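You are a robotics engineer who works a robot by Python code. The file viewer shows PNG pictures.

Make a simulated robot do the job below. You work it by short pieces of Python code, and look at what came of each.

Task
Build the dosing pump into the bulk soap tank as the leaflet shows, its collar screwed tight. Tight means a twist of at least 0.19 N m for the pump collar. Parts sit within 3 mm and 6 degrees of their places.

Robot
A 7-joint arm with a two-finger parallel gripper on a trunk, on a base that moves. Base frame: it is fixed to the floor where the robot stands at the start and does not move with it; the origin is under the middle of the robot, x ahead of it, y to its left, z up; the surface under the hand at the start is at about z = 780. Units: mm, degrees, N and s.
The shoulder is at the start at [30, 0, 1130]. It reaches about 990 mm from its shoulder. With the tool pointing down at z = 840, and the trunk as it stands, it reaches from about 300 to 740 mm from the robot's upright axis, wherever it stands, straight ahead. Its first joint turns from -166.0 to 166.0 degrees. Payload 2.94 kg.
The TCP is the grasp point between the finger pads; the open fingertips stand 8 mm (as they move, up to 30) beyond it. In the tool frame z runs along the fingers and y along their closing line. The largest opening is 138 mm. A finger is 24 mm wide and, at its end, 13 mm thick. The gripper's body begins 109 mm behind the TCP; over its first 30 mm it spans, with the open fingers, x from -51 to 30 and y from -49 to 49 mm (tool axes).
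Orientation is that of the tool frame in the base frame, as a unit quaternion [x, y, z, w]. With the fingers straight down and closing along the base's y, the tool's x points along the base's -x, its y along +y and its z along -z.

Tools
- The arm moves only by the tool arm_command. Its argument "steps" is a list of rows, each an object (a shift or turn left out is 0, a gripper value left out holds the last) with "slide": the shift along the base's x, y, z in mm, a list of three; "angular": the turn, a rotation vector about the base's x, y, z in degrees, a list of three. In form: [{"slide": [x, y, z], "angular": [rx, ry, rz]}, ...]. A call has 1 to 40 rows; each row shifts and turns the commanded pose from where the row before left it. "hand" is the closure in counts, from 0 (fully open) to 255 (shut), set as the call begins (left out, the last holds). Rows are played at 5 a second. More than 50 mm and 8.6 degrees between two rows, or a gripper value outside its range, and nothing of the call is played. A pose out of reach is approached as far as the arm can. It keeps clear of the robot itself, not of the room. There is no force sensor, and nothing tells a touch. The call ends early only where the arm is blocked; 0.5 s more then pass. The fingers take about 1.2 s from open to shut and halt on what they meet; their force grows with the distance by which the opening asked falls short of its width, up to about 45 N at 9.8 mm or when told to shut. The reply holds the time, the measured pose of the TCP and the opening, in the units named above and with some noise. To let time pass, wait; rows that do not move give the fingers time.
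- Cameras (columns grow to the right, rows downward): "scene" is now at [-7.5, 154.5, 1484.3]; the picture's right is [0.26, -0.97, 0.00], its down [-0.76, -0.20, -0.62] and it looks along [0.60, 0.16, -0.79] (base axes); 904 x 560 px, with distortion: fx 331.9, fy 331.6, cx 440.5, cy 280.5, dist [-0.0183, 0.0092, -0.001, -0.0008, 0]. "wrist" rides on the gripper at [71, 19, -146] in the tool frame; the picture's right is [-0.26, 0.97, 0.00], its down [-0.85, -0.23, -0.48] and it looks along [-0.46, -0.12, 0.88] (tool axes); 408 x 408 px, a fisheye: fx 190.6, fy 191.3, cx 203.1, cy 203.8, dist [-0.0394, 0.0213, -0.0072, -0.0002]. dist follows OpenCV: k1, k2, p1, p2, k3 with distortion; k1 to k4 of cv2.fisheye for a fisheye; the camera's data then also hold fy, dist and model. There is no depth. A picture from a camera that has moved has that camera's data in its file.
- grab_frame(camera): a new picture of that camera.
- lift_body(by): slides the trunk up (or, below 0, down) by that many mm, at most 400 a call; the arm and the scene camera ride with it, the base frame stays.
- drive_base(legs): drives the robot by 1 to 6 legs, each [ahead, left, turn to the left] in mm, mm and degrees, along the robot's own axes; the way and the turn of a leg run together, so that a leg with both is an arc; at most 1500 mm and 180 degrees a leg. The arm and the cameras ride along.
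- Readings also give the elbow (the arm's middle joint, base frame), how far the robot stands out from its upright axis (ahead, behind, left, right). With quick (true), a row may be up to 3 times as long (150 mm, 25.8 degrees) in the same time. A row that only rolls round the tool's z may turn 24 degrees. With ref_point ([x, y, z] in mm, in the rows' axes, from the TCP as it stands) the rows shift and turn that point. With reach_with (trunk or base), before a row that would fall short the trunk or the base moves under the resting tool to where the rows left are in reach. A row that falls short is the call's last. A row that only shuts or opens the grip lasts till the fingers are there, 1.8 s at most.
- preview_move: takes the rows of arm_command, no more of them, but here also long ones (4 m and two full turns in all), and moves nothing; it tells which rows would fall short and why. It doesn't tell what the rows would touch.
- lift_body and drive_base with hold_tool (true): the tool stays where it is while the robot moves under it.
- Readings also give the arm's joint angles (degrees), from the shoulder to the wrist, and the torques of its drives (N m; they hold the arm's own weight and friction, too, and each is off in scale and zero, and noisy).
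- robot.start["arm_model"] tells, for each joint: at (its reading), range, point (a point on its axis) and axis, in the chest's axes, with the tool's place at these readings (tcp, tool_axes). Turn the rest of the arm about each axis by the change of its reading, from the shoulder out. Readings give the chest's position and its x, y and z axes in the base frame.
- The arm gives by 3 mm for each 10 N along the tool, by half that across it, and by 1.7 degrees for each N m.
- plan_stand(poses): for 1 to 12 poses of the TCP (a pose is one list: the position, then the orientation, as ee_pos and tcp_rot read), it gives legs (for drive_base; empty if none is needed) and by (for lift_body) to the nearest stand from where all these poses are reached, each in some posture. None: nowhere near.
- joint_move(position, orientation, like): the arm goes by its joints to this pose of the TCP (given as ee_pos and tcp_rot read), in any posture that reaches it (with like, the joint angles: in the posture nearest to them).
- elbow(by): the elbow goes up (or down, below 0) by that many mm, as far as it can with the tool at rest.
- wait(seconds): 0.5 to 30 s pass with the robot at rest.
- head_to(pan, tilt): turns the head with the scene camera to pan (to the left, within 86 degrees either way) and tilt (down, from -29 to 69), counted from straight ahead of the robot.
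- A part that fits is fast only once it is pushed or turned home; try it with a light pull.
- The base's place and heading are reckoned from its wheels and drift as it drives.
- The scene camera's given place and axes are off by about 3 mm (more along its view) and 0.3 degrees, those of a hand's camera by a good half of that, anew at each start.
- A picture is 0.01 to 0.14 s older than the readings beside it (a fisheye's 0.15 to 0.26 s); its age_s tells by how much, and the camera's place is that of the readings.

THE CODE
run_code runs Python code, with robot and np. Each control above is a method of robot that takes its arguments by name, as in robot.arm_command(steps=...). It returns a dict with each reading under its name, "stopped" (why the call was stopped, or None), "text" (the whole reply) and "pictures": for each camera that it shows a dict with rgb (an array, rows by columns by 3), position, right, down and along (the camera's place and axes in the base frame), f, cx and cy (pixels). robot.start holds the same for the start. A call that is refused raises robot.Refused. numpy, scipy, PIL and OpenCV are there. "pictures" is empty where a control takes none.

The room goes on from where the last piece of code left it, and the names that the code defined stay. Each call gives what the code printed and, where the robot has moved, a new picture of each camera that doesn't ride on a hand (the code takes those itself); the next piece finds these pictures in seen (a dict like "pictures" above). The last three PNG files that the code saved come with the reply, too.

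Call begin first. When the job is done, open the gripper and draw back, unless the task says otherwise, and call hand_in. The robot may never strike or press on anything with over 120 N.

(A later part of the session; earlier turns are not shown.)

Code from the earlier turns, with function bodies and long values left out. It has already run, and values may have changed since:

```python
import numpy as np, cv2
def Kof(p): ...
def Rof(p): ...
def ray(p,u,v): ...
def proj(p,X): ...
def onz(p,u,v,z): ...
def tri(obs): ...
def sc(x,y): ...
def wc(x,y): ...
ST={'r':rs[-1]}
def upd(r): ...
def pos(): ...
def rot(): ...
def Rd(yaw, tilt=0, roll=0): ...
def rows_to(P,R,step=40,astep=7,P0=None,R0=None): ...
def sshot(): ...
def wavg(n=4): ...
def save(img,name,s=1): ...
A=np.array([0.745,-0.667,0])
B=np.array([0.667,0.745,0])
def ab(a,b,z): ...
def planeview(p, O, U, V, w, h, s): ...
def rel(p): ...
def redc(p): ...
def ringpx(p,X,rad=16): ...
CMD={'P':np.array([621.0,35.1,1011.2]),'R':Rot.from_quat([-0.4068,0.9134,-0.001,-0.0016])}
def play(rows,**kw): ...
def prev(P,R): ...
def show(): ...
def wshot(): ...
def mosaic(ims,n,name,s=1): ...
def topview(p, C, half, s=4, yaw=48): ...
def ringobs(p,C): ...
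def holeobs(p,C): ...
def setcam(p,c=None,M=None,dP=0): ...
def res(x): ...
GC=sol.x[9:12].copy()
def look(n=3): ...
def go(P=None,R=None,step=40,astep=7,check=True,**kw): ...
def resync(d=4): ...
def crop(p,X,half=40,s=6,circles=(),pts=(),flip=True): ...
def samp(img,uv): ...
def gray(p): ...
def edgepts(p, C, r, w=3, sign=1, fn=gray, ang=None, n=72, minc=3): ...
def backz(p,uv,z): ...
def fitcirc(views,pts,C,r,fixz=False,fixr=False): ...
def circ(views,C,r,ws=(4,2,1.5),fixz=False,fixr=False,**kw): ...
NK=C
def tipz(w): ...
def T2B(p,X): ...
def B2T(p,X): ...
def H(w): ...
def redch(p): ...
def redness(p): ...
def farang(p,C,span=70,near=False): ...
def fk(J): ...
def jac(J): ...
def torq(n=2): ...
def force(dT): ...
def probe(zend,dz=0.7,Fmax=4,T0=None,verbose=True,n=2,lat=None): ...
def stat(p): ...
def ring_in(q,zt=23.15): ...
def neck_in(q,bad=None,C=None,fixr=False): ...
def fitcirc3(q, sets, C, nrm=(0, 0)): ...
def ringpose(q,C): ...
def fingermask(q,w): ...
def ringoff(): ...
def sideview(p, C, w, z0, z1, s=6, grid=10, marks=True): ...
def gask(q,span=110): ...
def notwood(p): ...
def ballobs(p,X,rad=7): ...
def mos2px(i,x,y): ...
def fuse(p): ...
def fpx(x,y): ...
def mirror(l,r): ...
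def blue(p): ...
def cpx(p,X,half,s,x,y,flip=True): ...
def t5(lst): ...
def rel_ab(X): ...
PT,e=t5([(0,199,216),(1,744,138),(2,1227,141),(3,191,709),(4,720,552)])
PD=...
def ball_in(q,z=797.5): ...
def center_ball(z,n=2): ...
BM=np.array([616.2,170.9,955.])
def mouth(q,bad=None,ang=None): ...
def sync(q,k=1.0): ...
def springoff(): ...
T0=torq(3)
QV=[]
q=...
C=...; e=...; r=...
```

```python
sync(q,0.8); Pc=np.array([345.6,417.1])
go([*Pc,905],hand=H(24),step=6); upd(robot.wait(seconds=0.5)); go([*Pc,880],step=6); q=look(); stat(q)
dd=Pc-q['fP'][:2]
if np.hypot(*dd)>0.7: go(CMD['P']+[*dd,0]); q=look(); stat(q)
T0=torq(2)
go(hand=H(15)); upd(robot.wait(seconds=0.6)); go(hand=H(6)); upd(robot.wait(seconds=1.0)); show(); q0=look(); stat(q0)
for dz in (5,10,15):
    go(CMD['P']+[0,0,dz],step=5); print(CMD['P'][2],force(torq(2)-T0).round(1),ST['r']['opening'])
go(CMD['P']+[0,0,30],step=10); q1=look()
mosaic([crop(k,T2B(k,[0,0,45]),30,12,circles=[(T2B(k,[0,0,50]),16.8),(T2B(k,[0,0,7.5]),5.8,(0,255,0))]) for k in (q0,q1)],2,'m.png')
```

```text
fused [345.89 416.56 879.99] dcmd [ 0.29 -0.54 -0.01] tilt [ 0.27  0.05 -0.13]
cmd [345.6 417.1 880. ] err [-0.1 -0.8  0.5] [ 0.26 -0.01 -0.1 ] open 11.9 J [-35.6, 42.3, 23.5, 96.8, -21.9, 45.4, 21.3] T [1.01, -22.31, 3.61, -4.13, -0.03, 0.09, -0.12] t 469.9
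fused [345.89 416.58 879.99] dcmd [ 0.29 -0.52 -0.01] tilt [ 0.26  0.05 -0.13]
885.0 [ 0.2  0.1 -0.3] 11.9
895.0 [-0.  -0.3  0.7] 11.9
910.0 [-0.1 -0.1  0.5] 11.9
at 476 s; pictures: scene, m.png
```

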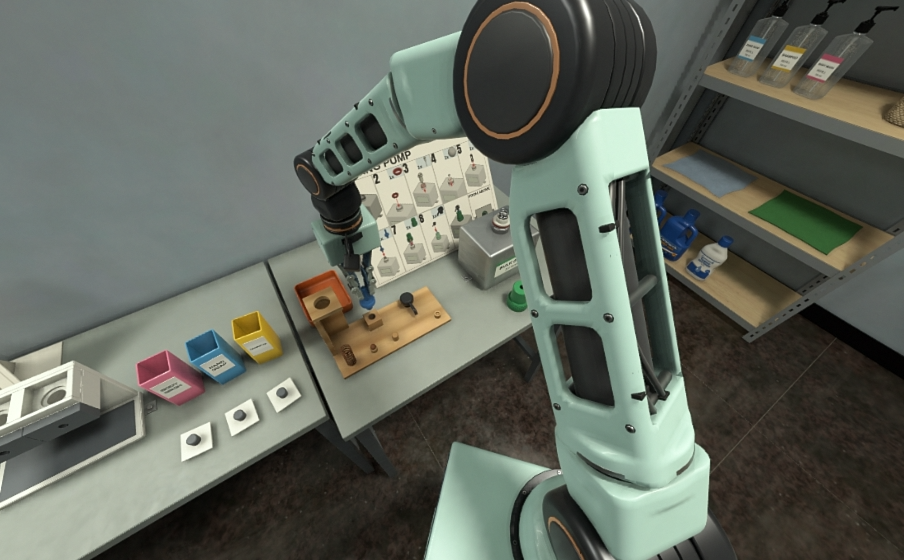

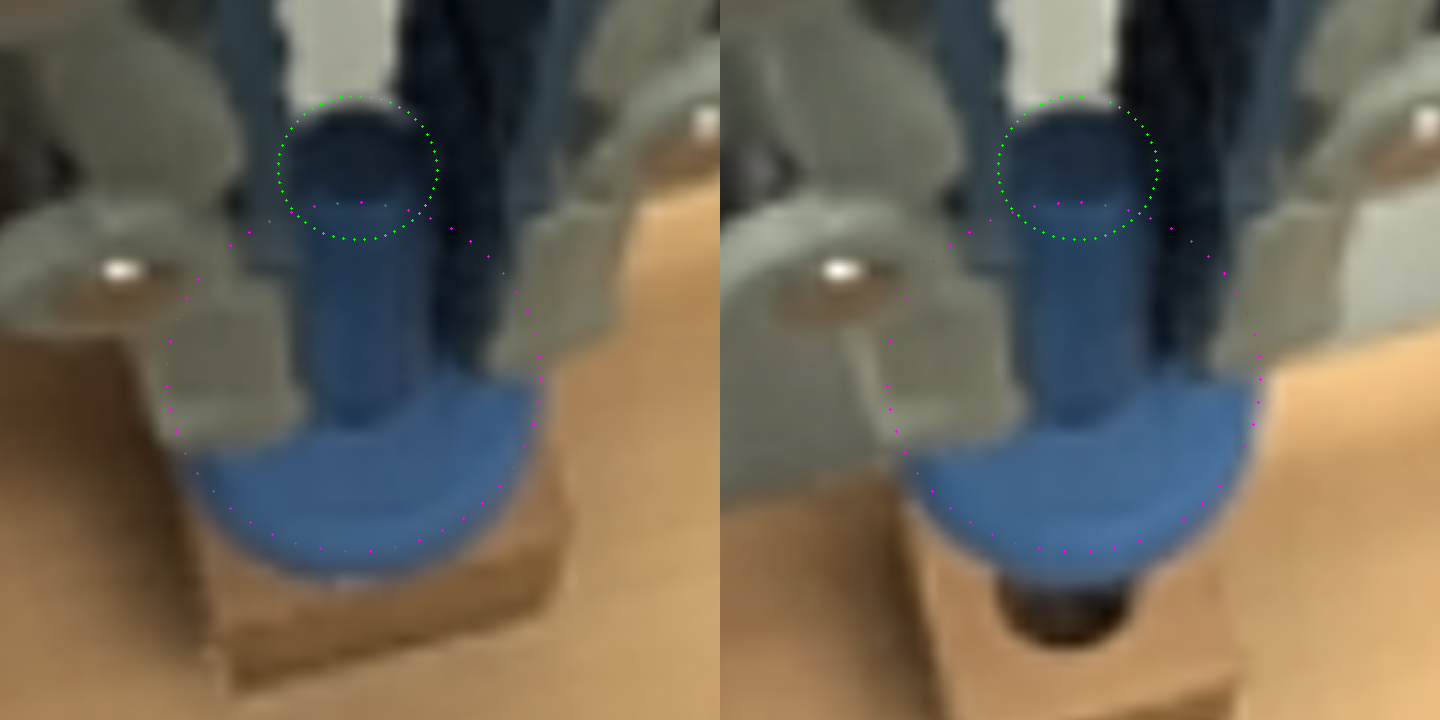

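```python
go([CMD['P'][0],CMD['P'][1],1080],step=20)
go([330,300,1190],Rd(30,-25),step=25); q=look(); s=sshot()
S=dict(s)
ax=q['fR'].apply([0,0,1.]); Cc=T2B(q,[0,0,50]); vd=Cc-s['position']; Uu=np.cross(ax,vd); Uu/=np.linalg.norm(Uu)
im=planeview(s,q['fP']-45*Uu-10*ax,Uu,ax,90,120,8).copy()
for z in range(0,110,10):
    y=(z+10)*8; cv2.line(im,(0,y),(25,y),(255,255,0),1); cv2.putText(im,str(z),(28,y+4),0,0.5,(255,255,0),1)
    for x in range(-40,41,10): cv2.circle(im,((45+x)*8,y),1,(0,255,255),-1)
save(im,'m.png'); print(np.degrees(np.arccos(ax@vd/np.linalg.norm(vd))))
```

```text
70.65771512782125
at 480 s; pictures: scene, m.png
```

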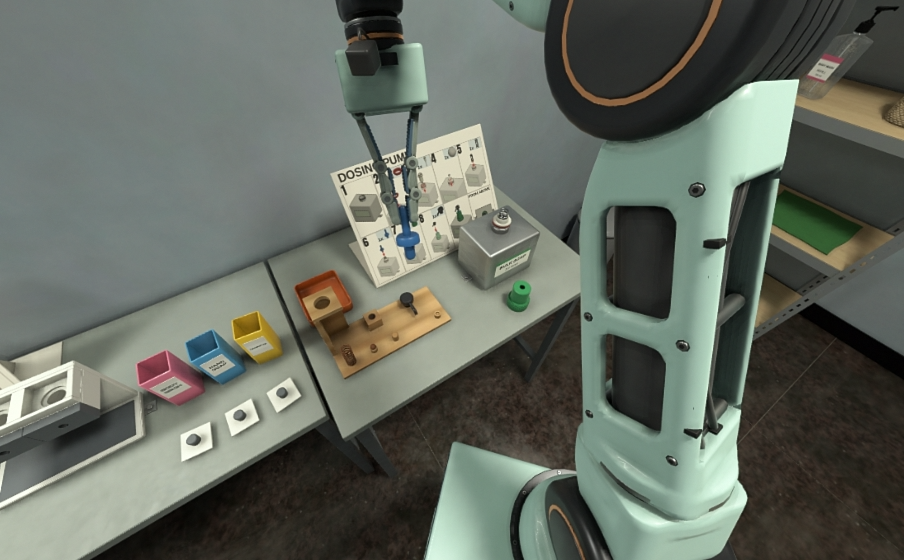

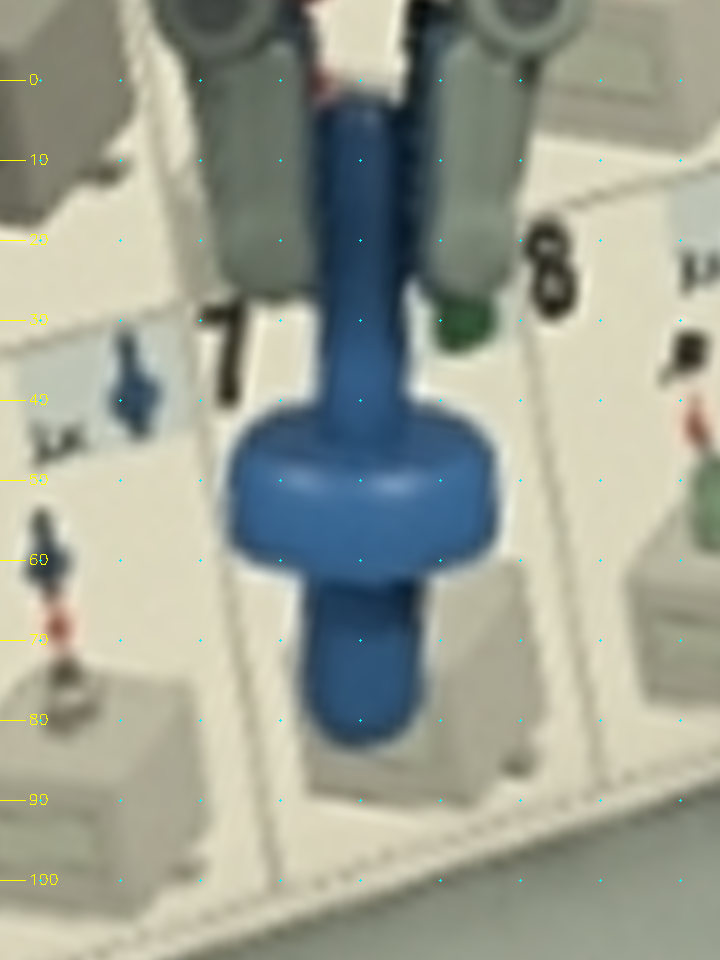

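```python
go([400,280,1120],Rd(48),step=25)
Pb=np.array([0.2,0,86.])
go([BM[0]+30*B[0],BM[1]+30*B[1],1085],step=20); go([BM[0]+30*B[0],BM[1]+30*B[1],1070],step=8); q0=look(); stat(q0)
SPT=np.array([BM[0],BM[1],972.])
mosaic([crop(q0,SPT,24,15,circles=[(SPT,11),(BM,15,(0,255,0))]),crop(q0,T2B(q0,[0,0,45]),30,12,circles=[(T2B(q0,[0,0,50]),16.8),(T2B(q0,[0,0,62]),16.8),(T2B(q0,[0,0,7.5]),5.8,(0,255,0))])],2,'m.png')
```

```text
fused [ 636.87  192.66 1069.96] dcmd [ 0.66 -0.59 -0.04] tilt [-0.3  -0.19 -0.01]
at 485 s; pictures: scene, m.png
```

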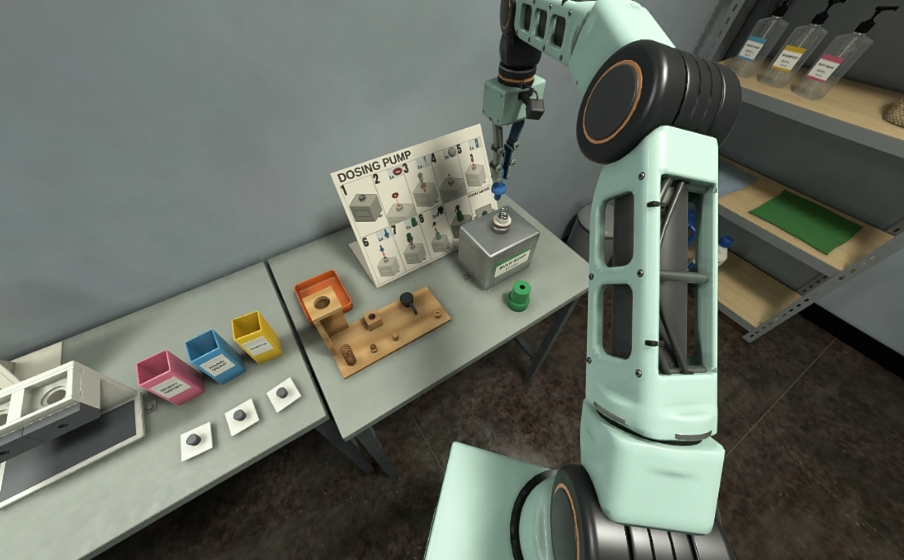

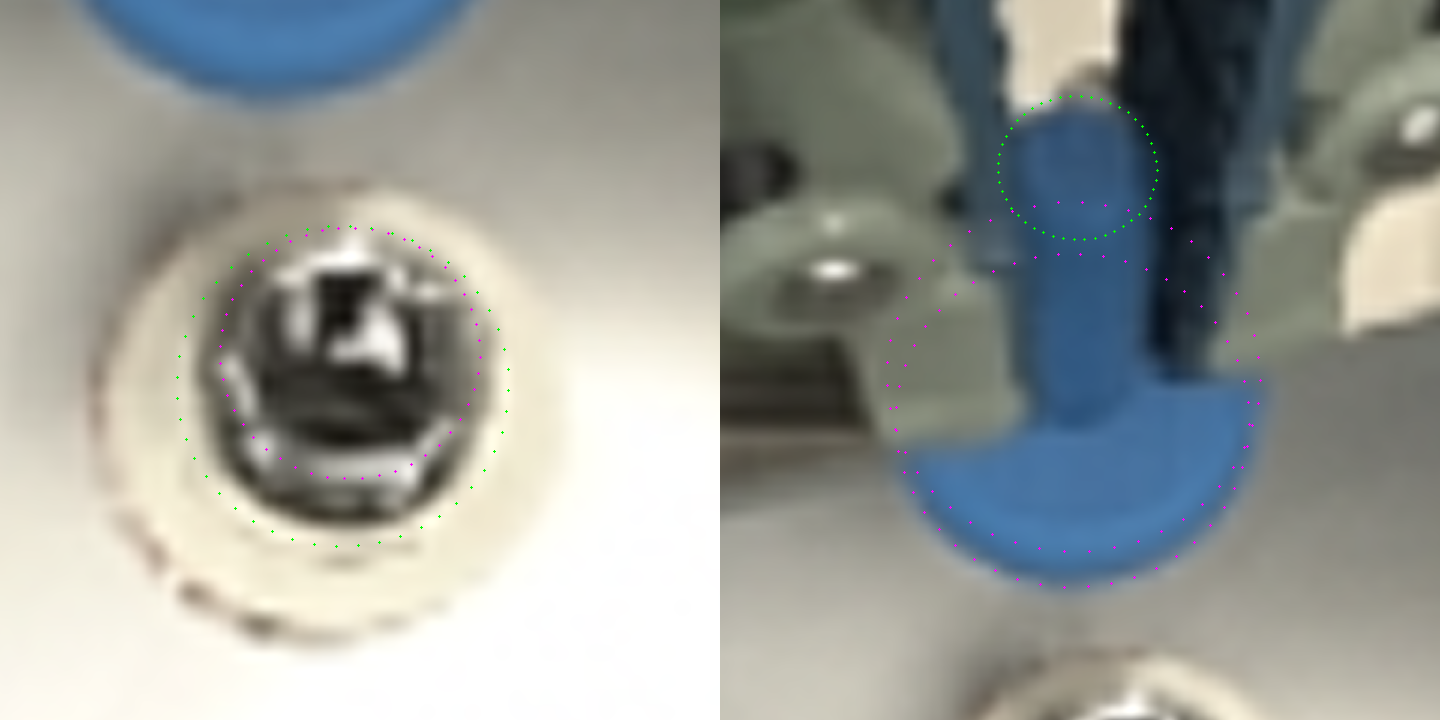

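```python
def settle_xy(tgt,Xt,z,n=3,tol=0.5,dz=1.5):
    # bring tool point Xt over tgt (xy), TCP ending near height z
    for i in range(n):
        q=look(1); dd=np.array(tgt)[:2]-T2B(q,Xt)[:2]; print('z',q['fP'][2].round(1),'off',dd.round(2))
        if np.hypot(*dd)<tol or i==n-1: break
        go(CMD['P']+[0.85*dd[0],0.85*dd[1],-min(dz,max(0,q['fP'][2]-z))],check=False)
    return q
tg=BM+(-0.3*A-0.2*B)
go([tg[0]-0.9,tg[1]+0.3,1066],step=10); q=settle_xy(tg,Pb,1061.5)
T0=torq(3)
o=probe(1040,dz=2.5,Fmax=1.5,T0=T0,lat=2)
if CMD['P'][2]<=1040.01: o=probe(1029,dz=1,Fmax=1.5,T0=T0,lat=2)
q=look(); stat(q); save(crop(q,T2B(q,[0,0,45]),30,12,circles=[(T2B(q,[0,0,50]),16.8),(T2B(q,[0,0,62]),16.8),(T2B(q,[0,0,7.5]),5.8,(0,255,0))]),'m.png')
```

```text
z 1066.3 off [ 0.33 -0.54]
z 1064.7 off [0.2 1. ]
z 1062.3 off [0.01 0.19]
z 1060.5 meas 1060.7 F [-0.1  0.  -0.2] dT [ 0.   -0.45 -0.25  0.24  0.   -0.05  0.02] w 11.9
z 1058.0 meas 1056.1 F [ 0.1 -0.1 -0.3] dT [ 0.06 -0.29  0.1   0.1   0.03 -0.   -0.02] w 11.9
z 1055.5 meas 1054.4 F [-0.   0.  -0.2] dT [ 0.02 -0.14 -0.02 -0.   -0.01 -0.    0.01] w 11.9
z 1053.0 meas 1050.6 F [-0.1 -0.2  0.1] dT [-0.11 -0.11  0.12  0.15  0.04 -0.06  0.02] w 11.9
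z 1050.5 meas 1049.7 F [-0.1 -0.2  0.1] dT [-0.06 -0.06  0.08  0.19  0.02 -0.04  0.  ] w 11.9
z 1048.0 meas 1045.5 F [-0.  -0.1 -0.5] dT [ 0.13 -0.43  0.14 -0.02  0.03 -0.03 -0.01] w 11.9
z 1045.5 meas 1044.3 F [ 0.1 -0.  -0.1] dT [-0.09 -0.34 -0.08  0.33  0.01 -0.   -0.  ] w 11.9
z 1043.0 meas 1044.0 F [-0.1 -0.2 -0.1] dT [-0.19 -0.24  0.11  0.19  0.02 -0.05  0.01] w 11.9
z 1040.5 meas 1040.1 F [-0.   0.   0.1] dT [ 0.13 -0.09 -0.23  0.18  0.02 -0.01  0.02] w 11.9
z 1040.0 meas 1038.0 F [ 0.2 -0.1 -0.2] dT [ 0.05 -0.35  0.08  0.24  0.04  0.02 -0.01] w 11.9
z 1039.0 meas 1037.3 F [-0.  -0.1 -0. ] dT [-0.16 -0.23  0.08  0.25 -0.01 -0.03 -0.  ] w 11.9
z 1038.0 meas 1036.0 F [-0.  -0.1  0. ] dT [-0.1  -0.21  0.18  0.29  0.01 -0.03  0.03] w 11.9
z 1037.0 meas 1036.5 F [-0.1 -0.1 -0.1] dT [-0.19 -0.25  0.03  0.18 -0.01 -0.04  0.  ] w 11.9
z 1036.0 meas 1034.5 F [-0.1 -0.1  0.1] dT [-0.21 -0.23 -0.05  0.28  0.01 -0.05  0.01] w 11.9
z 1035.0 meas 1033.2 F [ 0.2 -0.2 -0.6] dT [-0.19 -0.47  0.27  0.08  0.03  0.01  0.01] w 11.9
z 1034.0 meas 1032.4 F [-0.  -0.  -0.1] dT [ 0.02 -0.25  0.1   0.16 -0.   -0.02  0.03] w 11.9
z 1033.0 meas 1032.7 F [-0.1  0.1  1.2] dT [ 0.25  0.51 -0.09  0.62 -0.04 -0.01 -0.  ] w 11.9
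z 1032.0 meas 1032.7 F [-0.1  0.2  2.4] dT [ 0.07  1.41 -0.41  0.84 -0.05  0.01  0.  ] w 11.9
fused [ 616.96  171.44 1033.24] dcmd [ 1.56 -0.21  1.24] tilt [-0.28 -0.17  0.07]
at 508 s; pictures: scene, m.png
```

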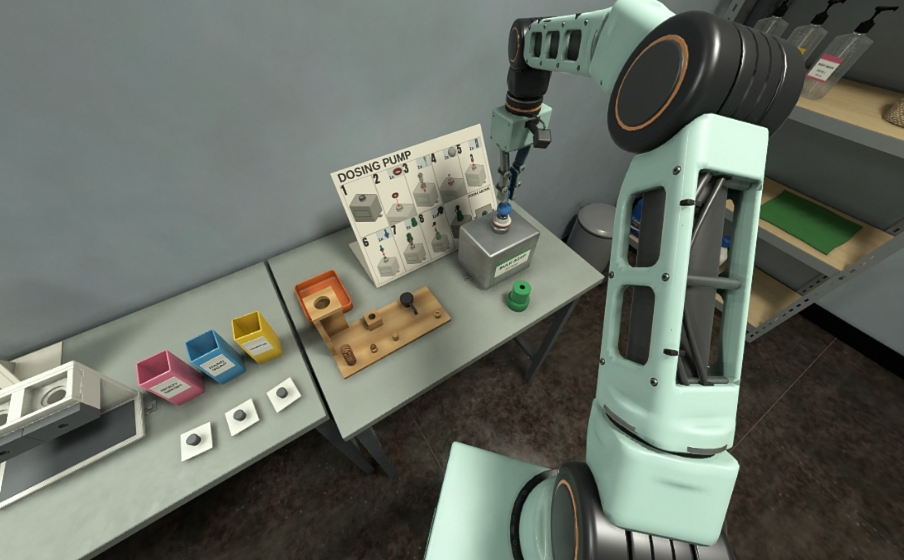

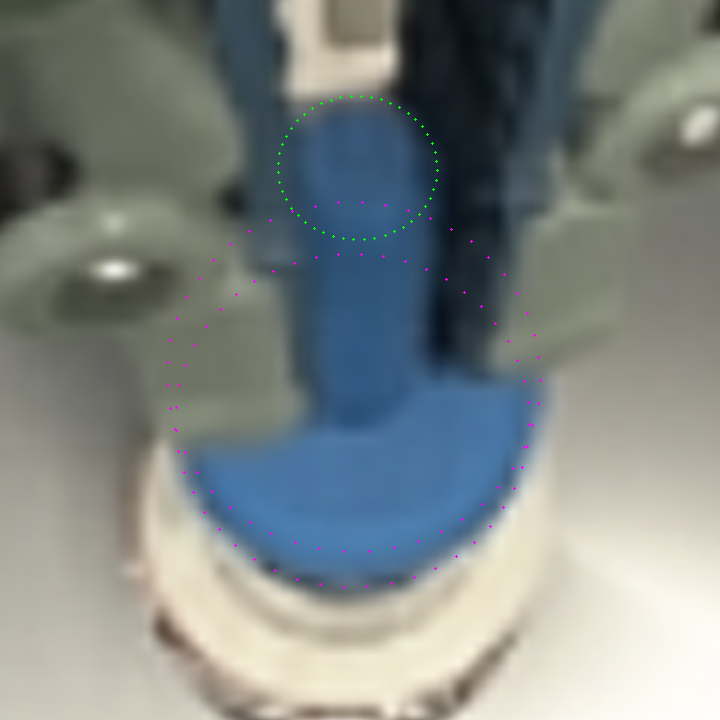

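```python
go(CMD['P']+[0,0,2.5]); go(CMD['P']+[-1.4,0.1,0]); q=look(1); print(T2B(q,[0.2,0,62]))
go(CMD['P']+[0,0,-1.3]); q=look(1); print(T2B(q,[0.2,0,62]),force(torq(2)-T0))
go(hand=H(17)); upd(robot.wait(seconds=0.8)); go(hand=H(45)); upd(robot.wait(seconds=0.6))
go([CMD['P'][0],CMD['P'][1],1070],step=8)
KV=[]
for yaw in (48,130,-35):
    go([615.3,171.8,1068],Rd(yaw)); KV.append(look())
go([615.3,171.8,1080],Rd(48),hand=0)
go((NK[0]-35*B[0],NK[1]-35*B[1],1060),Rd(48,30))
go((NK[0]-35*B[0],NK[1]-35*B[1],1000),Rd(48,60)); q=look(); QS=q
go((NK[0]-35*B[0],NK[1]-35*B[1],1060),Rd(48,30)); go([615.3,171.8,1080],Rd(48))
save(sideview(q,NK,40,910,1040,8),'w1.png')
AX=np.array([615.6,171.7,0])
mosaic([crop(k,AX+[0,0,995],26,10,circles=[(AX+[0,0,983.3],16.8),(AX+[0,0,1025.8],5.8,(0,255,0))]) for k in KV],3,'m.png')
```

```text
[615.095 171.161 971.649]
[614.426 170.825 971.091] [ 0.342 -0.066  1.123]
at 535 s; pictures: scene, w1.png, m.png
```

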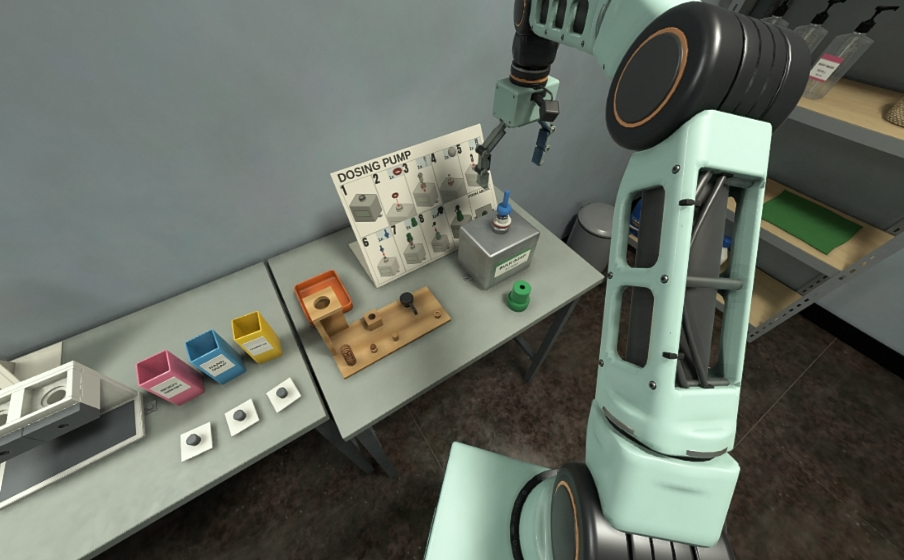

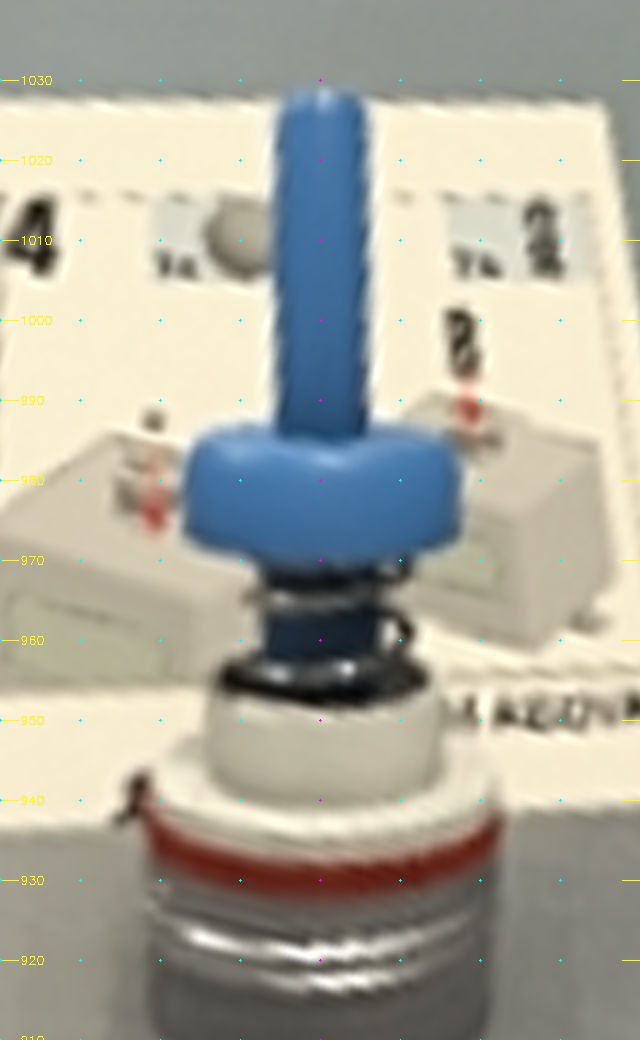

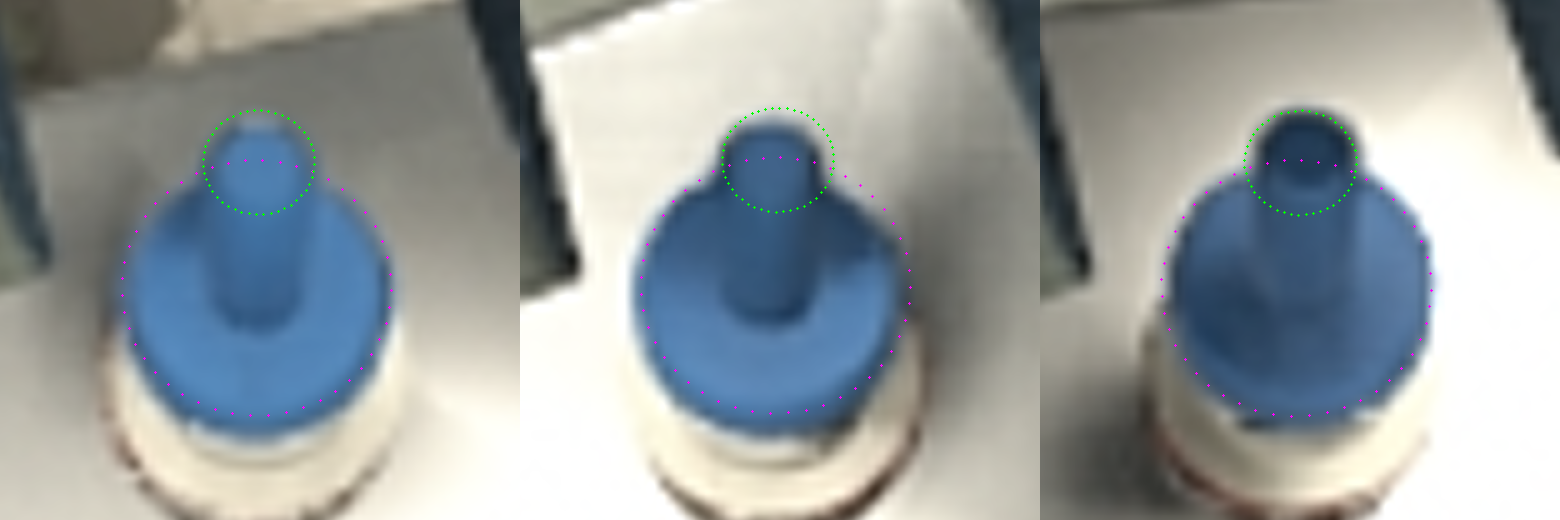

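```python
C=np.array([615.3,171.2,984.5]); r=17
for w in (2.5,1.5):
    pts=[edgepts(v,C,r,w,-1,blue,np.r_[farang(v,C,100)[:9],farang(v,C,100)[-9:]],minc=5) for v in KV]; C,r,e=fitcirc(KV,pts,C,r,fixz=True)
print('disc',C,r,e); PIS=C
go([GC[0],GC[1],1080],Rd(48),hand=H(70))
d=np.array([np.cos(np.radians(125)),np.sin(np.radians(125)),0])
go(GC-55*d+[0,0,110],Rd(125,0)); 
prev(GC-55*d+[0,0,10],Rd(125,50))
go(GC-55*d+[0,0,60],Rd(125,30)); go(GC-55*d+[0,0,10],Rd(125,52)); q=look(); CS=q; show(); print(ST['r']['elbow'])
go(GC-55*d+[0,0,60],Rd(125,30)); go(GC-20*d+[0,0,120],Rd(90,0)); go(GC+[0,0,120],Rd(48))
save(sideview(q,GC,45,765,865,10),'m.png')
```

```text
disc [614.768 170.917 984.5  ] 16.346755930574812 0.29027528537246106
every row is in reach
cmd [532.4  45.7 859.7] err [ 1.3 -0.6 -0.2] [-0.21  0.14  0.1 ] open 69.7 J [30.2, 75.8, 39.4, 60.2, -0.9, 87.6, -129.4] T [0.96, -26.83, 7.48, -2.69, 0.82, 0.77, -0.12] t 541.7
[349.2, -158.8, 1190.8]
at 546 s; pictures: scene, m.png
```

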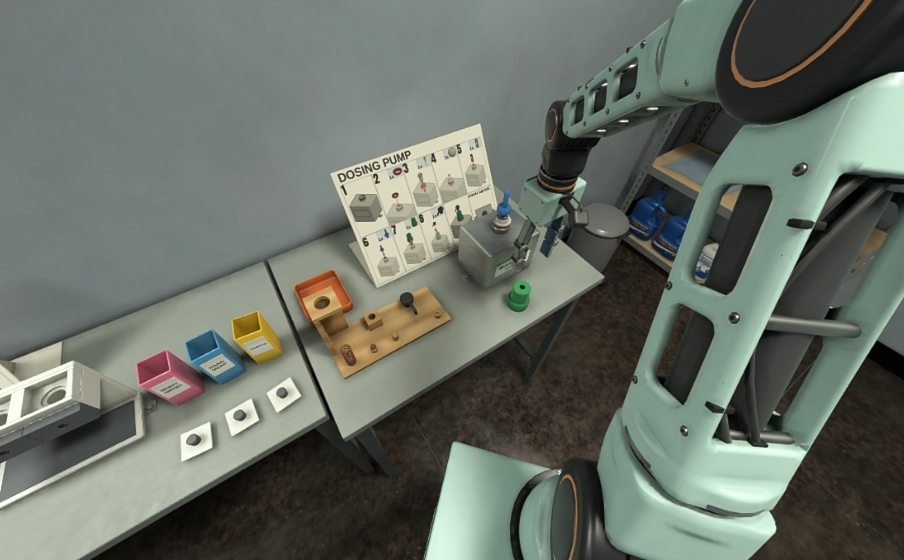

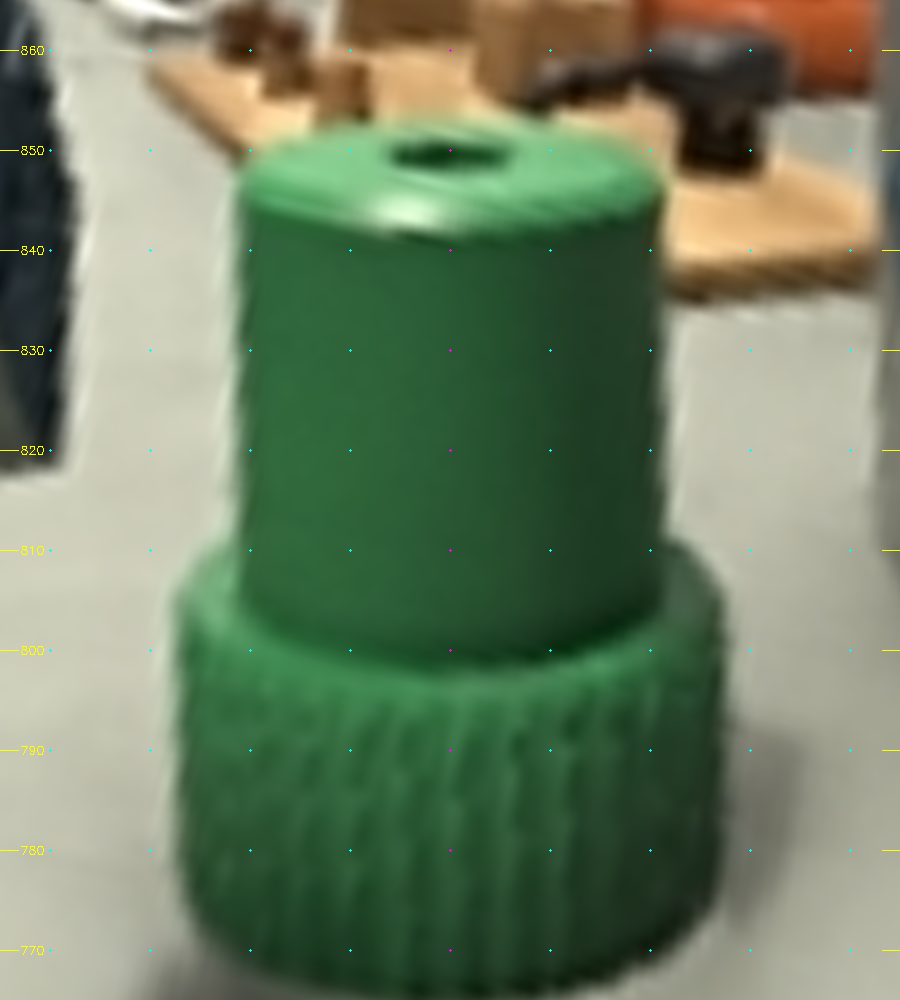

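```python
GC=np.array([500.9,90.7,849.7])
go([GC[0],GC[1],890],hand=H(60),step=20)
def hole_in(q,z):
    C=np.array([*(GC[:2] if z<900 else T2B(q,[0,0,0])[:2]),z]); r=6.3
    for w in (3,1.5):
        pts=[edgepts(q,C,r,w,1,lambda p:p['rgb'][...,1].astype(float),minc=5)]; C,r,e=fitcirc([q],pts,C,r,fixz=True)
    return C,r,e
for z in (865,848,845):
    q=look(2); C,r,e=hole_in(q,849.7); dd=C-q['fP']; print(q['fP'].round(1),C.round(2),r.round(2),dd.round(2))
    go([CMD['P'][0]+0.85*dd[0],CMD['P'][1]+0.85*dd[1],z+CMD['P'][2]-q['fP'][2]],step=6)
q=look(2); C,r,e=hole_in(q,849.7); print(q['fP'].round(1),B2T(q,C).round(2))
T0=torq(2)
go(hand=H(46)); upd(robot.wait(seconds=0.6)); go(hand=H(35)); upd(robot.wait(seconds=1.0)); show(); q0=look(); stat(q0); print(force(torq(2)-T0))
C,r,e=hole_in(q0,849.7); HT=B2T(q0,C); print(HT,r)
go(CMD['P']+[0,0,15],step=5); go(CMD['P']+[0,0,45],step=12); q1=look(); C,r,e=hole_in(q1,T2B(q1,HT)[2]); print(B2T(q1,C),r)
mosaic([crop(k,T2B(k,[0,0,20]),45,8,circles=[(T2B(k,HT),6.3),(T2B(k,HT+[0,0,2.5]),21.2),(T2B(k,HT+[0,0,68]),27.5,(0,255,255))]) for k in (q0,q1)],2,'m.png')
```

```text
[500.5  90.1 890.5] [500.92  91.47 849.7 ] 6.45 [  0.42   1.35 -40.76]
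[502.1  90.7 864.7] [501.24  91.32 849.7 ] 6.52 [ -0.89   0.6  -15.01]
[501.7  91.8 847.4] [501.02  91.13 849.7 ] 6.62 [-0.66 -0.63  2.25]
[501.   91.2 845.4] [-0.33 -0.61 -4.26]
cmd [499.9  91.8 845.4] err [ 0.5 -1.2 -0.3] [-0.2   0.16 -0.2 ] open 42.6 J [-2.2, 39.7, 11.2, 106.4, -12.8, 35.2, -26.4] T [1.17, -21.4, 2.13, -3.14, -0.06, 0.09, -0.09] t 555.7
fused [501.05  91.21 845.48] dcmd [ 1.1  -0.61  0.1 ] tilt [-0.21  0.11 -0.21]
[-0.035  0.143  0.115]
[-0.348 -0.054 -4.217] 6.58869296270433
[-0.34  -0.054 -4.217] 6.627267037627945
at 559 s; pictures: scene, m.png
```

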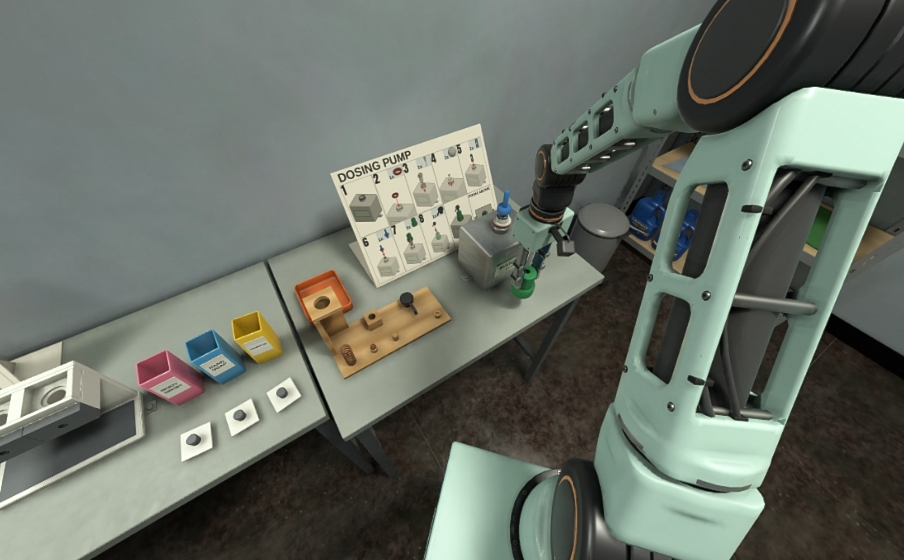

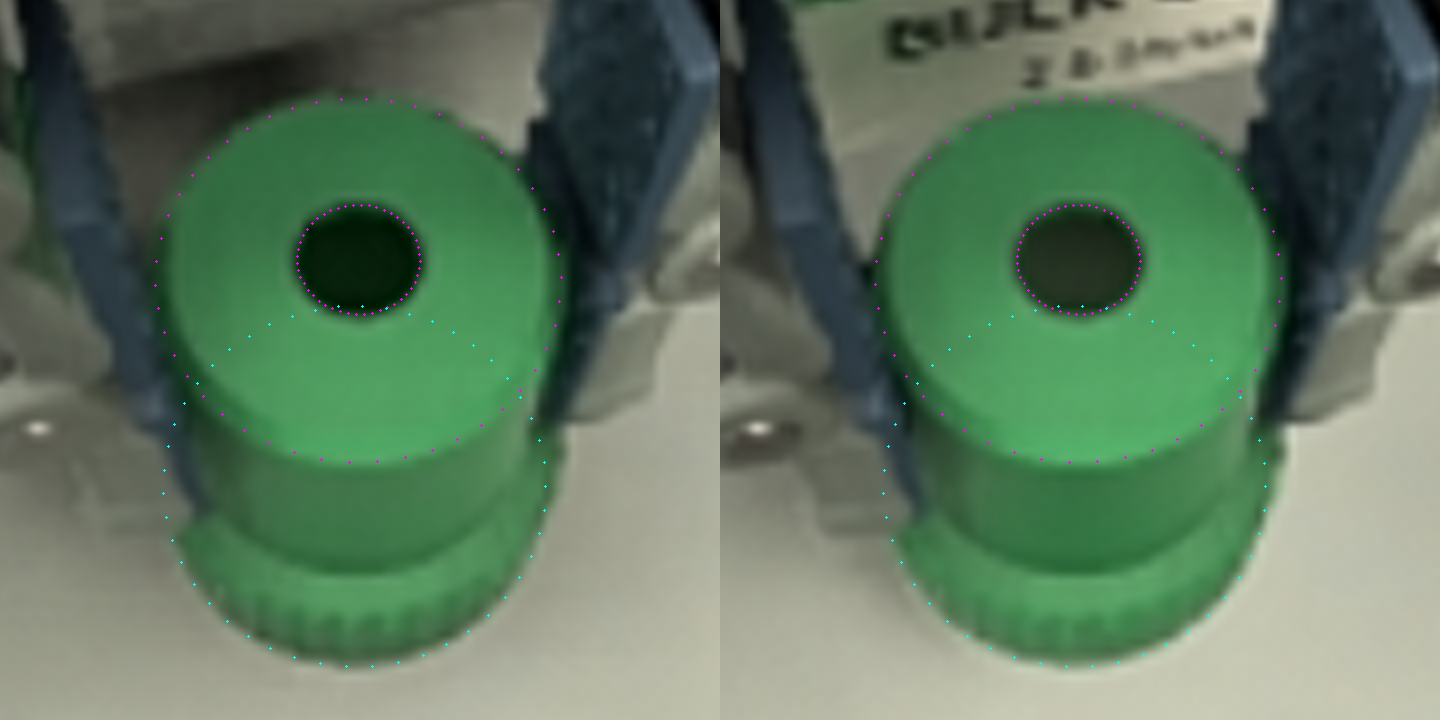

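```python
go([CMD['P'][0],CMD['P'][1],1115],step=20)
go([NK[0]+50*B[0],NK[1]+50*B[1],1115],step=18); q0=look(); stat(q0)
C,r,e=hole_in(q0,T2B(q0,HT)[2]); print('hole',B2T(q0,C),r)
C=np.array([615.,171.,984.5]); r=16.8
for w in (2.5,1.5):
    pts=[edgepts(q0,C,r,w,-1,blue,np.r_[farang(q0,C,125)[:9],farang(q0,C,125)[-9:]],minc=5)]; C,r,e=fitcirc([q0],pts,C,16.6,fixz=True,fixr=True)
print('disc',C,r,e)
save(crop(q0,[615,171,1000],30,14,circles=[([615,171,984.5],16.8),([615,171,1027],5.9,(255,255,0)),([615.6,171.9,940.5],22,(0,255,0))]),'m.png')
```

```text
fused [ 651.25  208.98 1115.26] dcmd [ 2.07 -0.33  0.26] tilt [-0.23  0.1  -0.14]
hole [-0.363 -0.007 -4.217] 6.619251813641514
disc [614.344 170.238 984.5  ] 16.6 0.18734281494445426
at 565 s; pictures: scene, m.png
```

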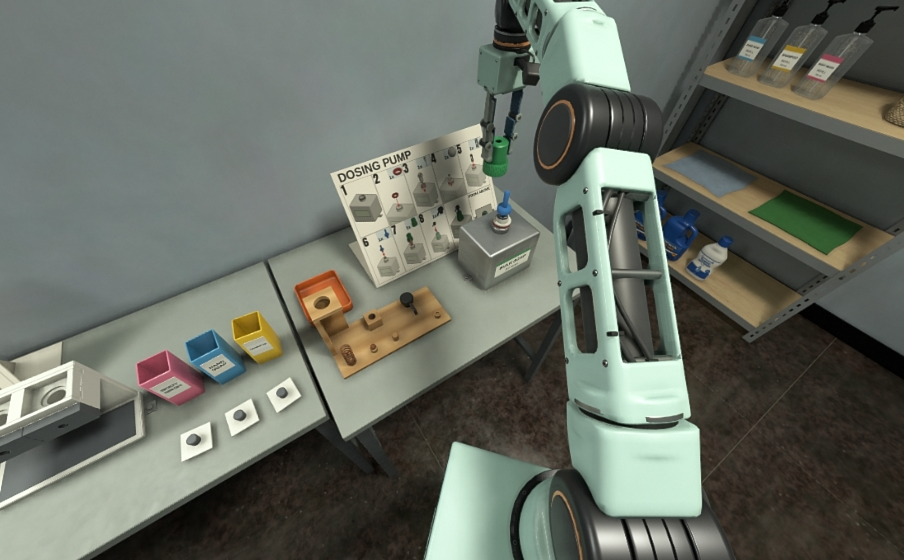

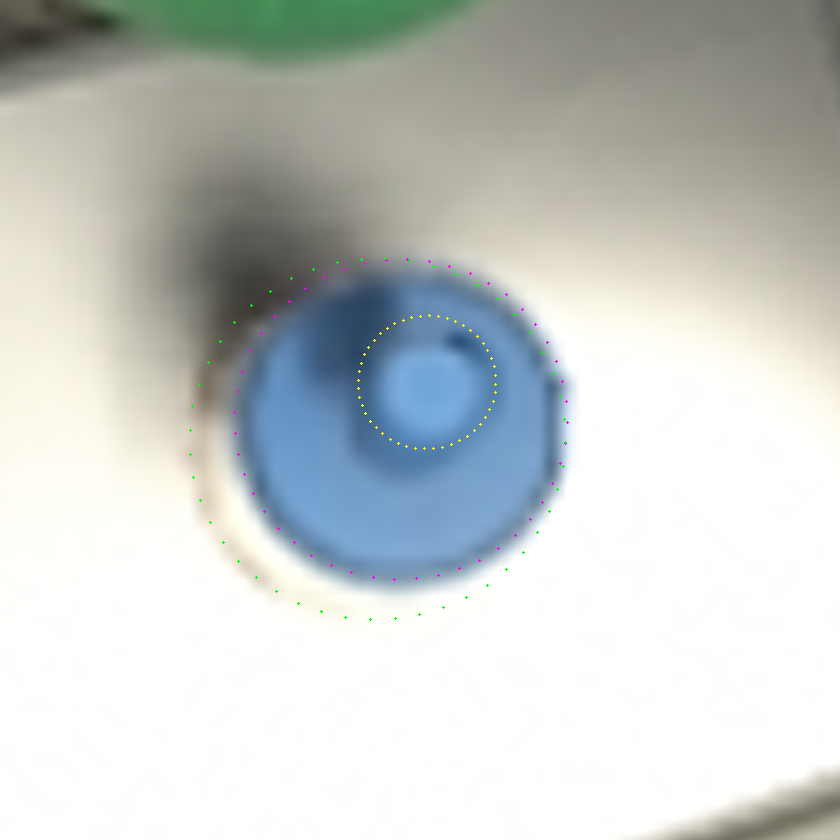

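```python
sync(q0,0.8); tg=np.array([614.9,170.9])
go([tg[0]-0.2,tg[1]-0.2,1115],step=15); go([tg[0]-0.2,tg[1]-0.2,1100],step=8)
q=settle_xy(tg,HT+[0,0,20],1095,n=2)
go(CMD['P']-[0,0,CMD['P'][2]-1058],step=8)
q=settle_xy(tg,HT+[0,0,20],1052,n=3); T0=torq(2)
o=probe(1038,dz=4,Fmax=1.5,T0=T0,lat=2)
q=settle_xy(tg,HT+[0,0,10],1033,n=3); show()
save(crop(q,T2B(q,[0,0,20]),45,9,circles=[(T2B(q,HT),6.6),([614.7,170.6,1028],5.9,(255,255,0))]),'m.png')
```

```text
z 1098.8 off [ 0.   -0.42]
z 1058.7 off [ 0.88 -0.47]
z 1057.4 off [-0.5   0.28]
z 1055.2 off [0.16 0.23]
z 1051.0 meas 1050.6 F [ 0.1  0.2 -0.1] dT [ 0.12 -0.14 -0.24  0.05 -0.02  0.03  0.02] w 42.6
z 1047.0 meas 1048.0 F [0.1 0.  0.3] dT [ 0.1   0.31 -0.03 -0.04  0.02  0.03  0.  ] w 42.6
z 1043.0 meas 1043.7 F [ 0.  -0.   0.3] dT [-0.07  0.1   0.01  0.19  0.   -0.    0.03] w 42.6
z 1039.0 meas 1038.2 F [ 0.  -0.1 -0. ] dT [ 0.07  0.05  0.14 -0.07  0.04 -0.    0.03] w 42.6
z 1038.0 meas 1037.8 F [-0.   0.1  0.1] dT [-0.08 -0.02 -0.11  0.07 -0.04  0.    0.02] w 42.6
z 1037.9 off [-0.26  0.19]
cmd [ 615.   170.5 1038. ] err [-0.5  0.2 -0.1] [-0.2   0.16 -0.2 ] open 42.6 J [-8.2, 42.2, 14.9, 65.0, -10.6, 74.2, -25.5] T [1.22, -25.38, 2.38, -5.75, -0.03, 0.07, -0.09] t 578.1
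at 578 s; pictures: scene, m.png
```

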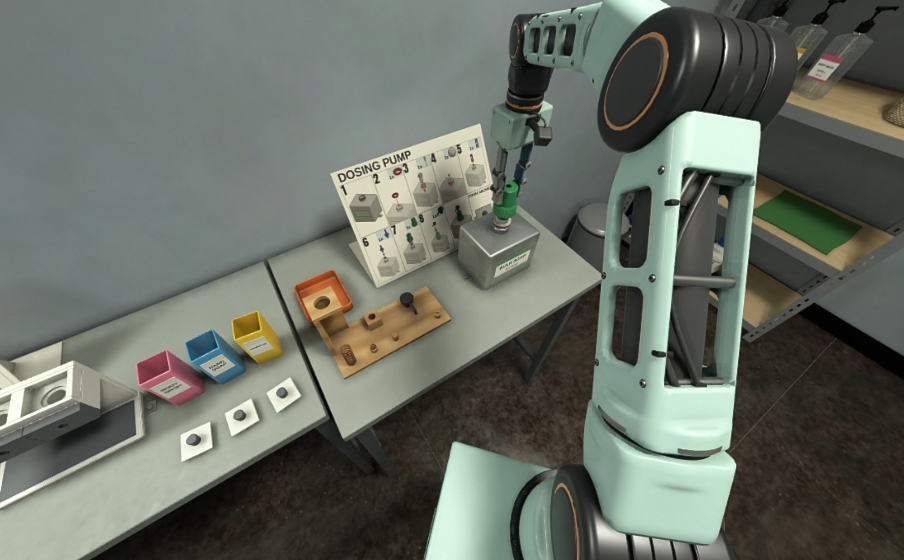

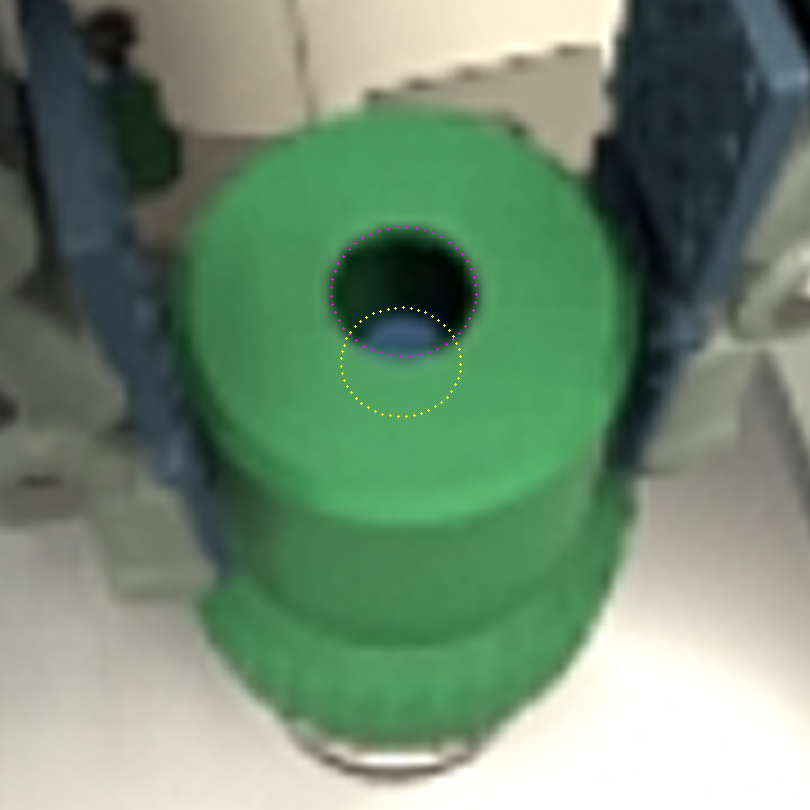

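```python
T0=torq(3)
o=probe(1014,dz=2,Fmax=2,T0=T0,lat=2.5)
q=look(); stat(q)
save(crop(q,T2B(q,[0,0,20]),45,9,circles=[(T2B(q,HT),6.6),([614.7,170.6,1028],5.9,(255,255,0))]),'m.png')
```

```text
z 1036.0 meas 1037.4 F [-0.1  0.1  0.6] dT [ 0.11  0.37 -0.13  0.11 -0.02 -0.02  0.01] w 42.6
z 1034.0 meas 1032.5 F [ 0.  -0.  -0.3] dT [-0.06 -0.18  0.07 -0.11 -0.    0.01  0.  ] w 42.6
z 1032.0 meas 1032.8 F [-0.  -0.2  0.3] dT [-0.01  0.15  0.23  0.13  0.02 -0.02  0.02] w 42.6
z 1030.0 meas 1030.0 F [-0.   0.  -0.2] dT [ 0.01 -0.22  0.03  0.01 -0.01 -0.02 -0.02] w 42.6
z 1028.0 meas 1026.3 F [-0.1 -0.1  0.3] dT [-0.04  0.1   0.17  0.2  -0.01 -0.03  0.02] w 42.6
z 1026.0 meas 1026.5 F [-0.  -0.1 -0.1] dT [-0.01 -0.1   0.16  0.04  0.03 -0.02  0.02] w 42.6
z 1024.0 meas 1023.3 F [ 0.1  0.  -0.1] dT [ 0.14 -0.2   0.06  0.17  0.    0.02 -0.  ] w 42.6
z 1022.0 meas 1020.5 F [-0. -0.  0.] dT [ 0.02 -0.12  0.1   0.17  0.   -0.02 -0.  ] w 42.6
z 1020.0 meas 1018.6 F [ 0.1 -0.   0.1] dT [ 0.06 -0.13  0.17  0.31  0.    0.01  0.01] w 42.6
z 1018.0 meas 1018.0 F [0.2 0.  0.1] dT [0.1  0.09 0.18 0.13 0.   0.04 0.  ] w 42.6
z 1016.0 meas 1016.0 F [-0.  -0.1 -0.2] dT [ 0.04 -0.32  0.17  0.15  0.01 -0.02 -0.  ] w 42.6
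z 1014.0 meas 1012.9 F [-0.1 -0.1  0.3] dT [-0.04  0.21  0.02  0.05  0.   -0.04 -0.01] w 42.6
fused [ 614.81  170.29 1014.15] dcmd [-0.21 -0.24  0.15] tilt [-0.2   0.11 -0.16]
at 592 s; pictures: scene, m.png
```

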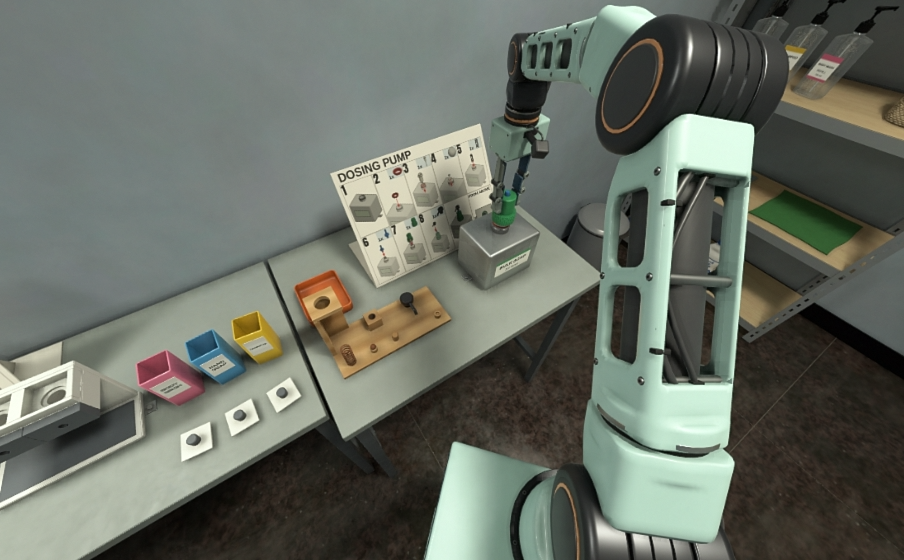

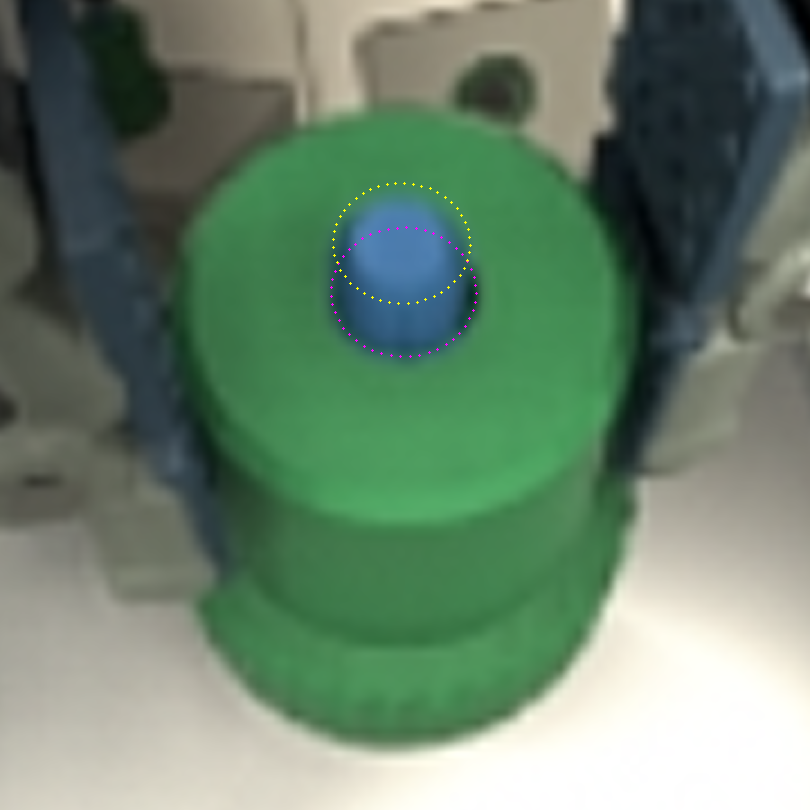

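```python
Cb=HT+[0,0,68]; NA=np.array([615.4,171.7])
q=settle_xy(NA,Cb,1010,n=3,tol=0.45); T0=torq(3)
o=probe(983,dz=1.5,Fmax=4,T0=T0,lat=3)
q=look(); stat(q)
save(crop(q,T2B(q,[0,0,10]),50,9,circles=[(T2B(q,HT),6.6),([614.9,171,1028],5.9,(255,255,0))]),'m.png')
```

```text
z 1014.2 off [0.42 1.41]
z 1012.5 off [0.2  0.39]
z 1011.0 meas 1009.1 F [-0.  -0.   0.1] dT [-0.11 -0.02 -0.09  0.07 -0.   -0.01  0.02] w 42.6
z 1009.5 meas 1008.9 F [ 0.1  0.  -0.1] dT [-0.1  -0.14 -0.03  0.11 -0.01  0.02  0.04] w 42.6
z 1008.0 meas 1008.3 F [-0.1 -0.2  0.3] dT [-0.27  0.09  0.02  0.16  0.02 -0.04  0.02] w 42.6
z 1006.5 meas 1004.5 F [-0.1  0.   0. ] dT [-0.   -0.18 -0.07  0.18 -0.01 -0.02  0.04] w 42.6
z 1005.0 meas 1005.0 F [ 0.1 -0.1  0.4] dT [-0.46  0.13 -0.12  0.22  0.01  0.    0.01] w 42.6
z 1003.5 meas 1003.6 F [ 0.1 -0.  -0.1] dT [-0.19 -0.26 -0.12  0.25  0.02  0.02  0.01] w 42.6
z 1002.0 meas 1001.3 F [-0.  -0.1 -0.1] dT [-0.14 -0.15 -0.06  0.08  0.05 -0.02  0.  ] w 42.6
z 1000.5 meas 999.6 F [-0.1 -0.   0.1] dT [-0.04 -0.09 -0.18  0.18  0.02 -0.03  0.03] w 42.6
z 999.0 meas 998.4 F [ 0.  -0.1 -0. ] dT [-0.22 -0.25 -0.07  0.23  0.03 -0.02  0.01] w 42.6
z 997.5 meas 997.3 F [ 0.3  0.3 -0.2] dT [ 0.07 -0.38 -0.14  0.41 -0.04  0.09 -0.01] w 42.6
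z 996.0 meas 995.9 F [ 0.5  0.7 -1.1] dT [ 0.38 -0.99 -0.43  0.34 -0.09  0.16 -0.04] w 42.6
z 994.5 meas 995.9 F [1.7 1.  2.3] dT [ 0.04  1.74 -0.53  1.3  -0.06  0.55  0.03] w 42.6
z 993.0 meas 995.9 F [1.6 0.8 4.5] dT [ 0.01  2.99 -0.48  2.05 -0.03  0.5   0.01] w 42.6
fused [615.51 172.02 995.48] dcmd [0.13 0.28 2.48] tilt [ 0.   -0.04 -0.16]
at 607 s; pictures: scene, m.png
```

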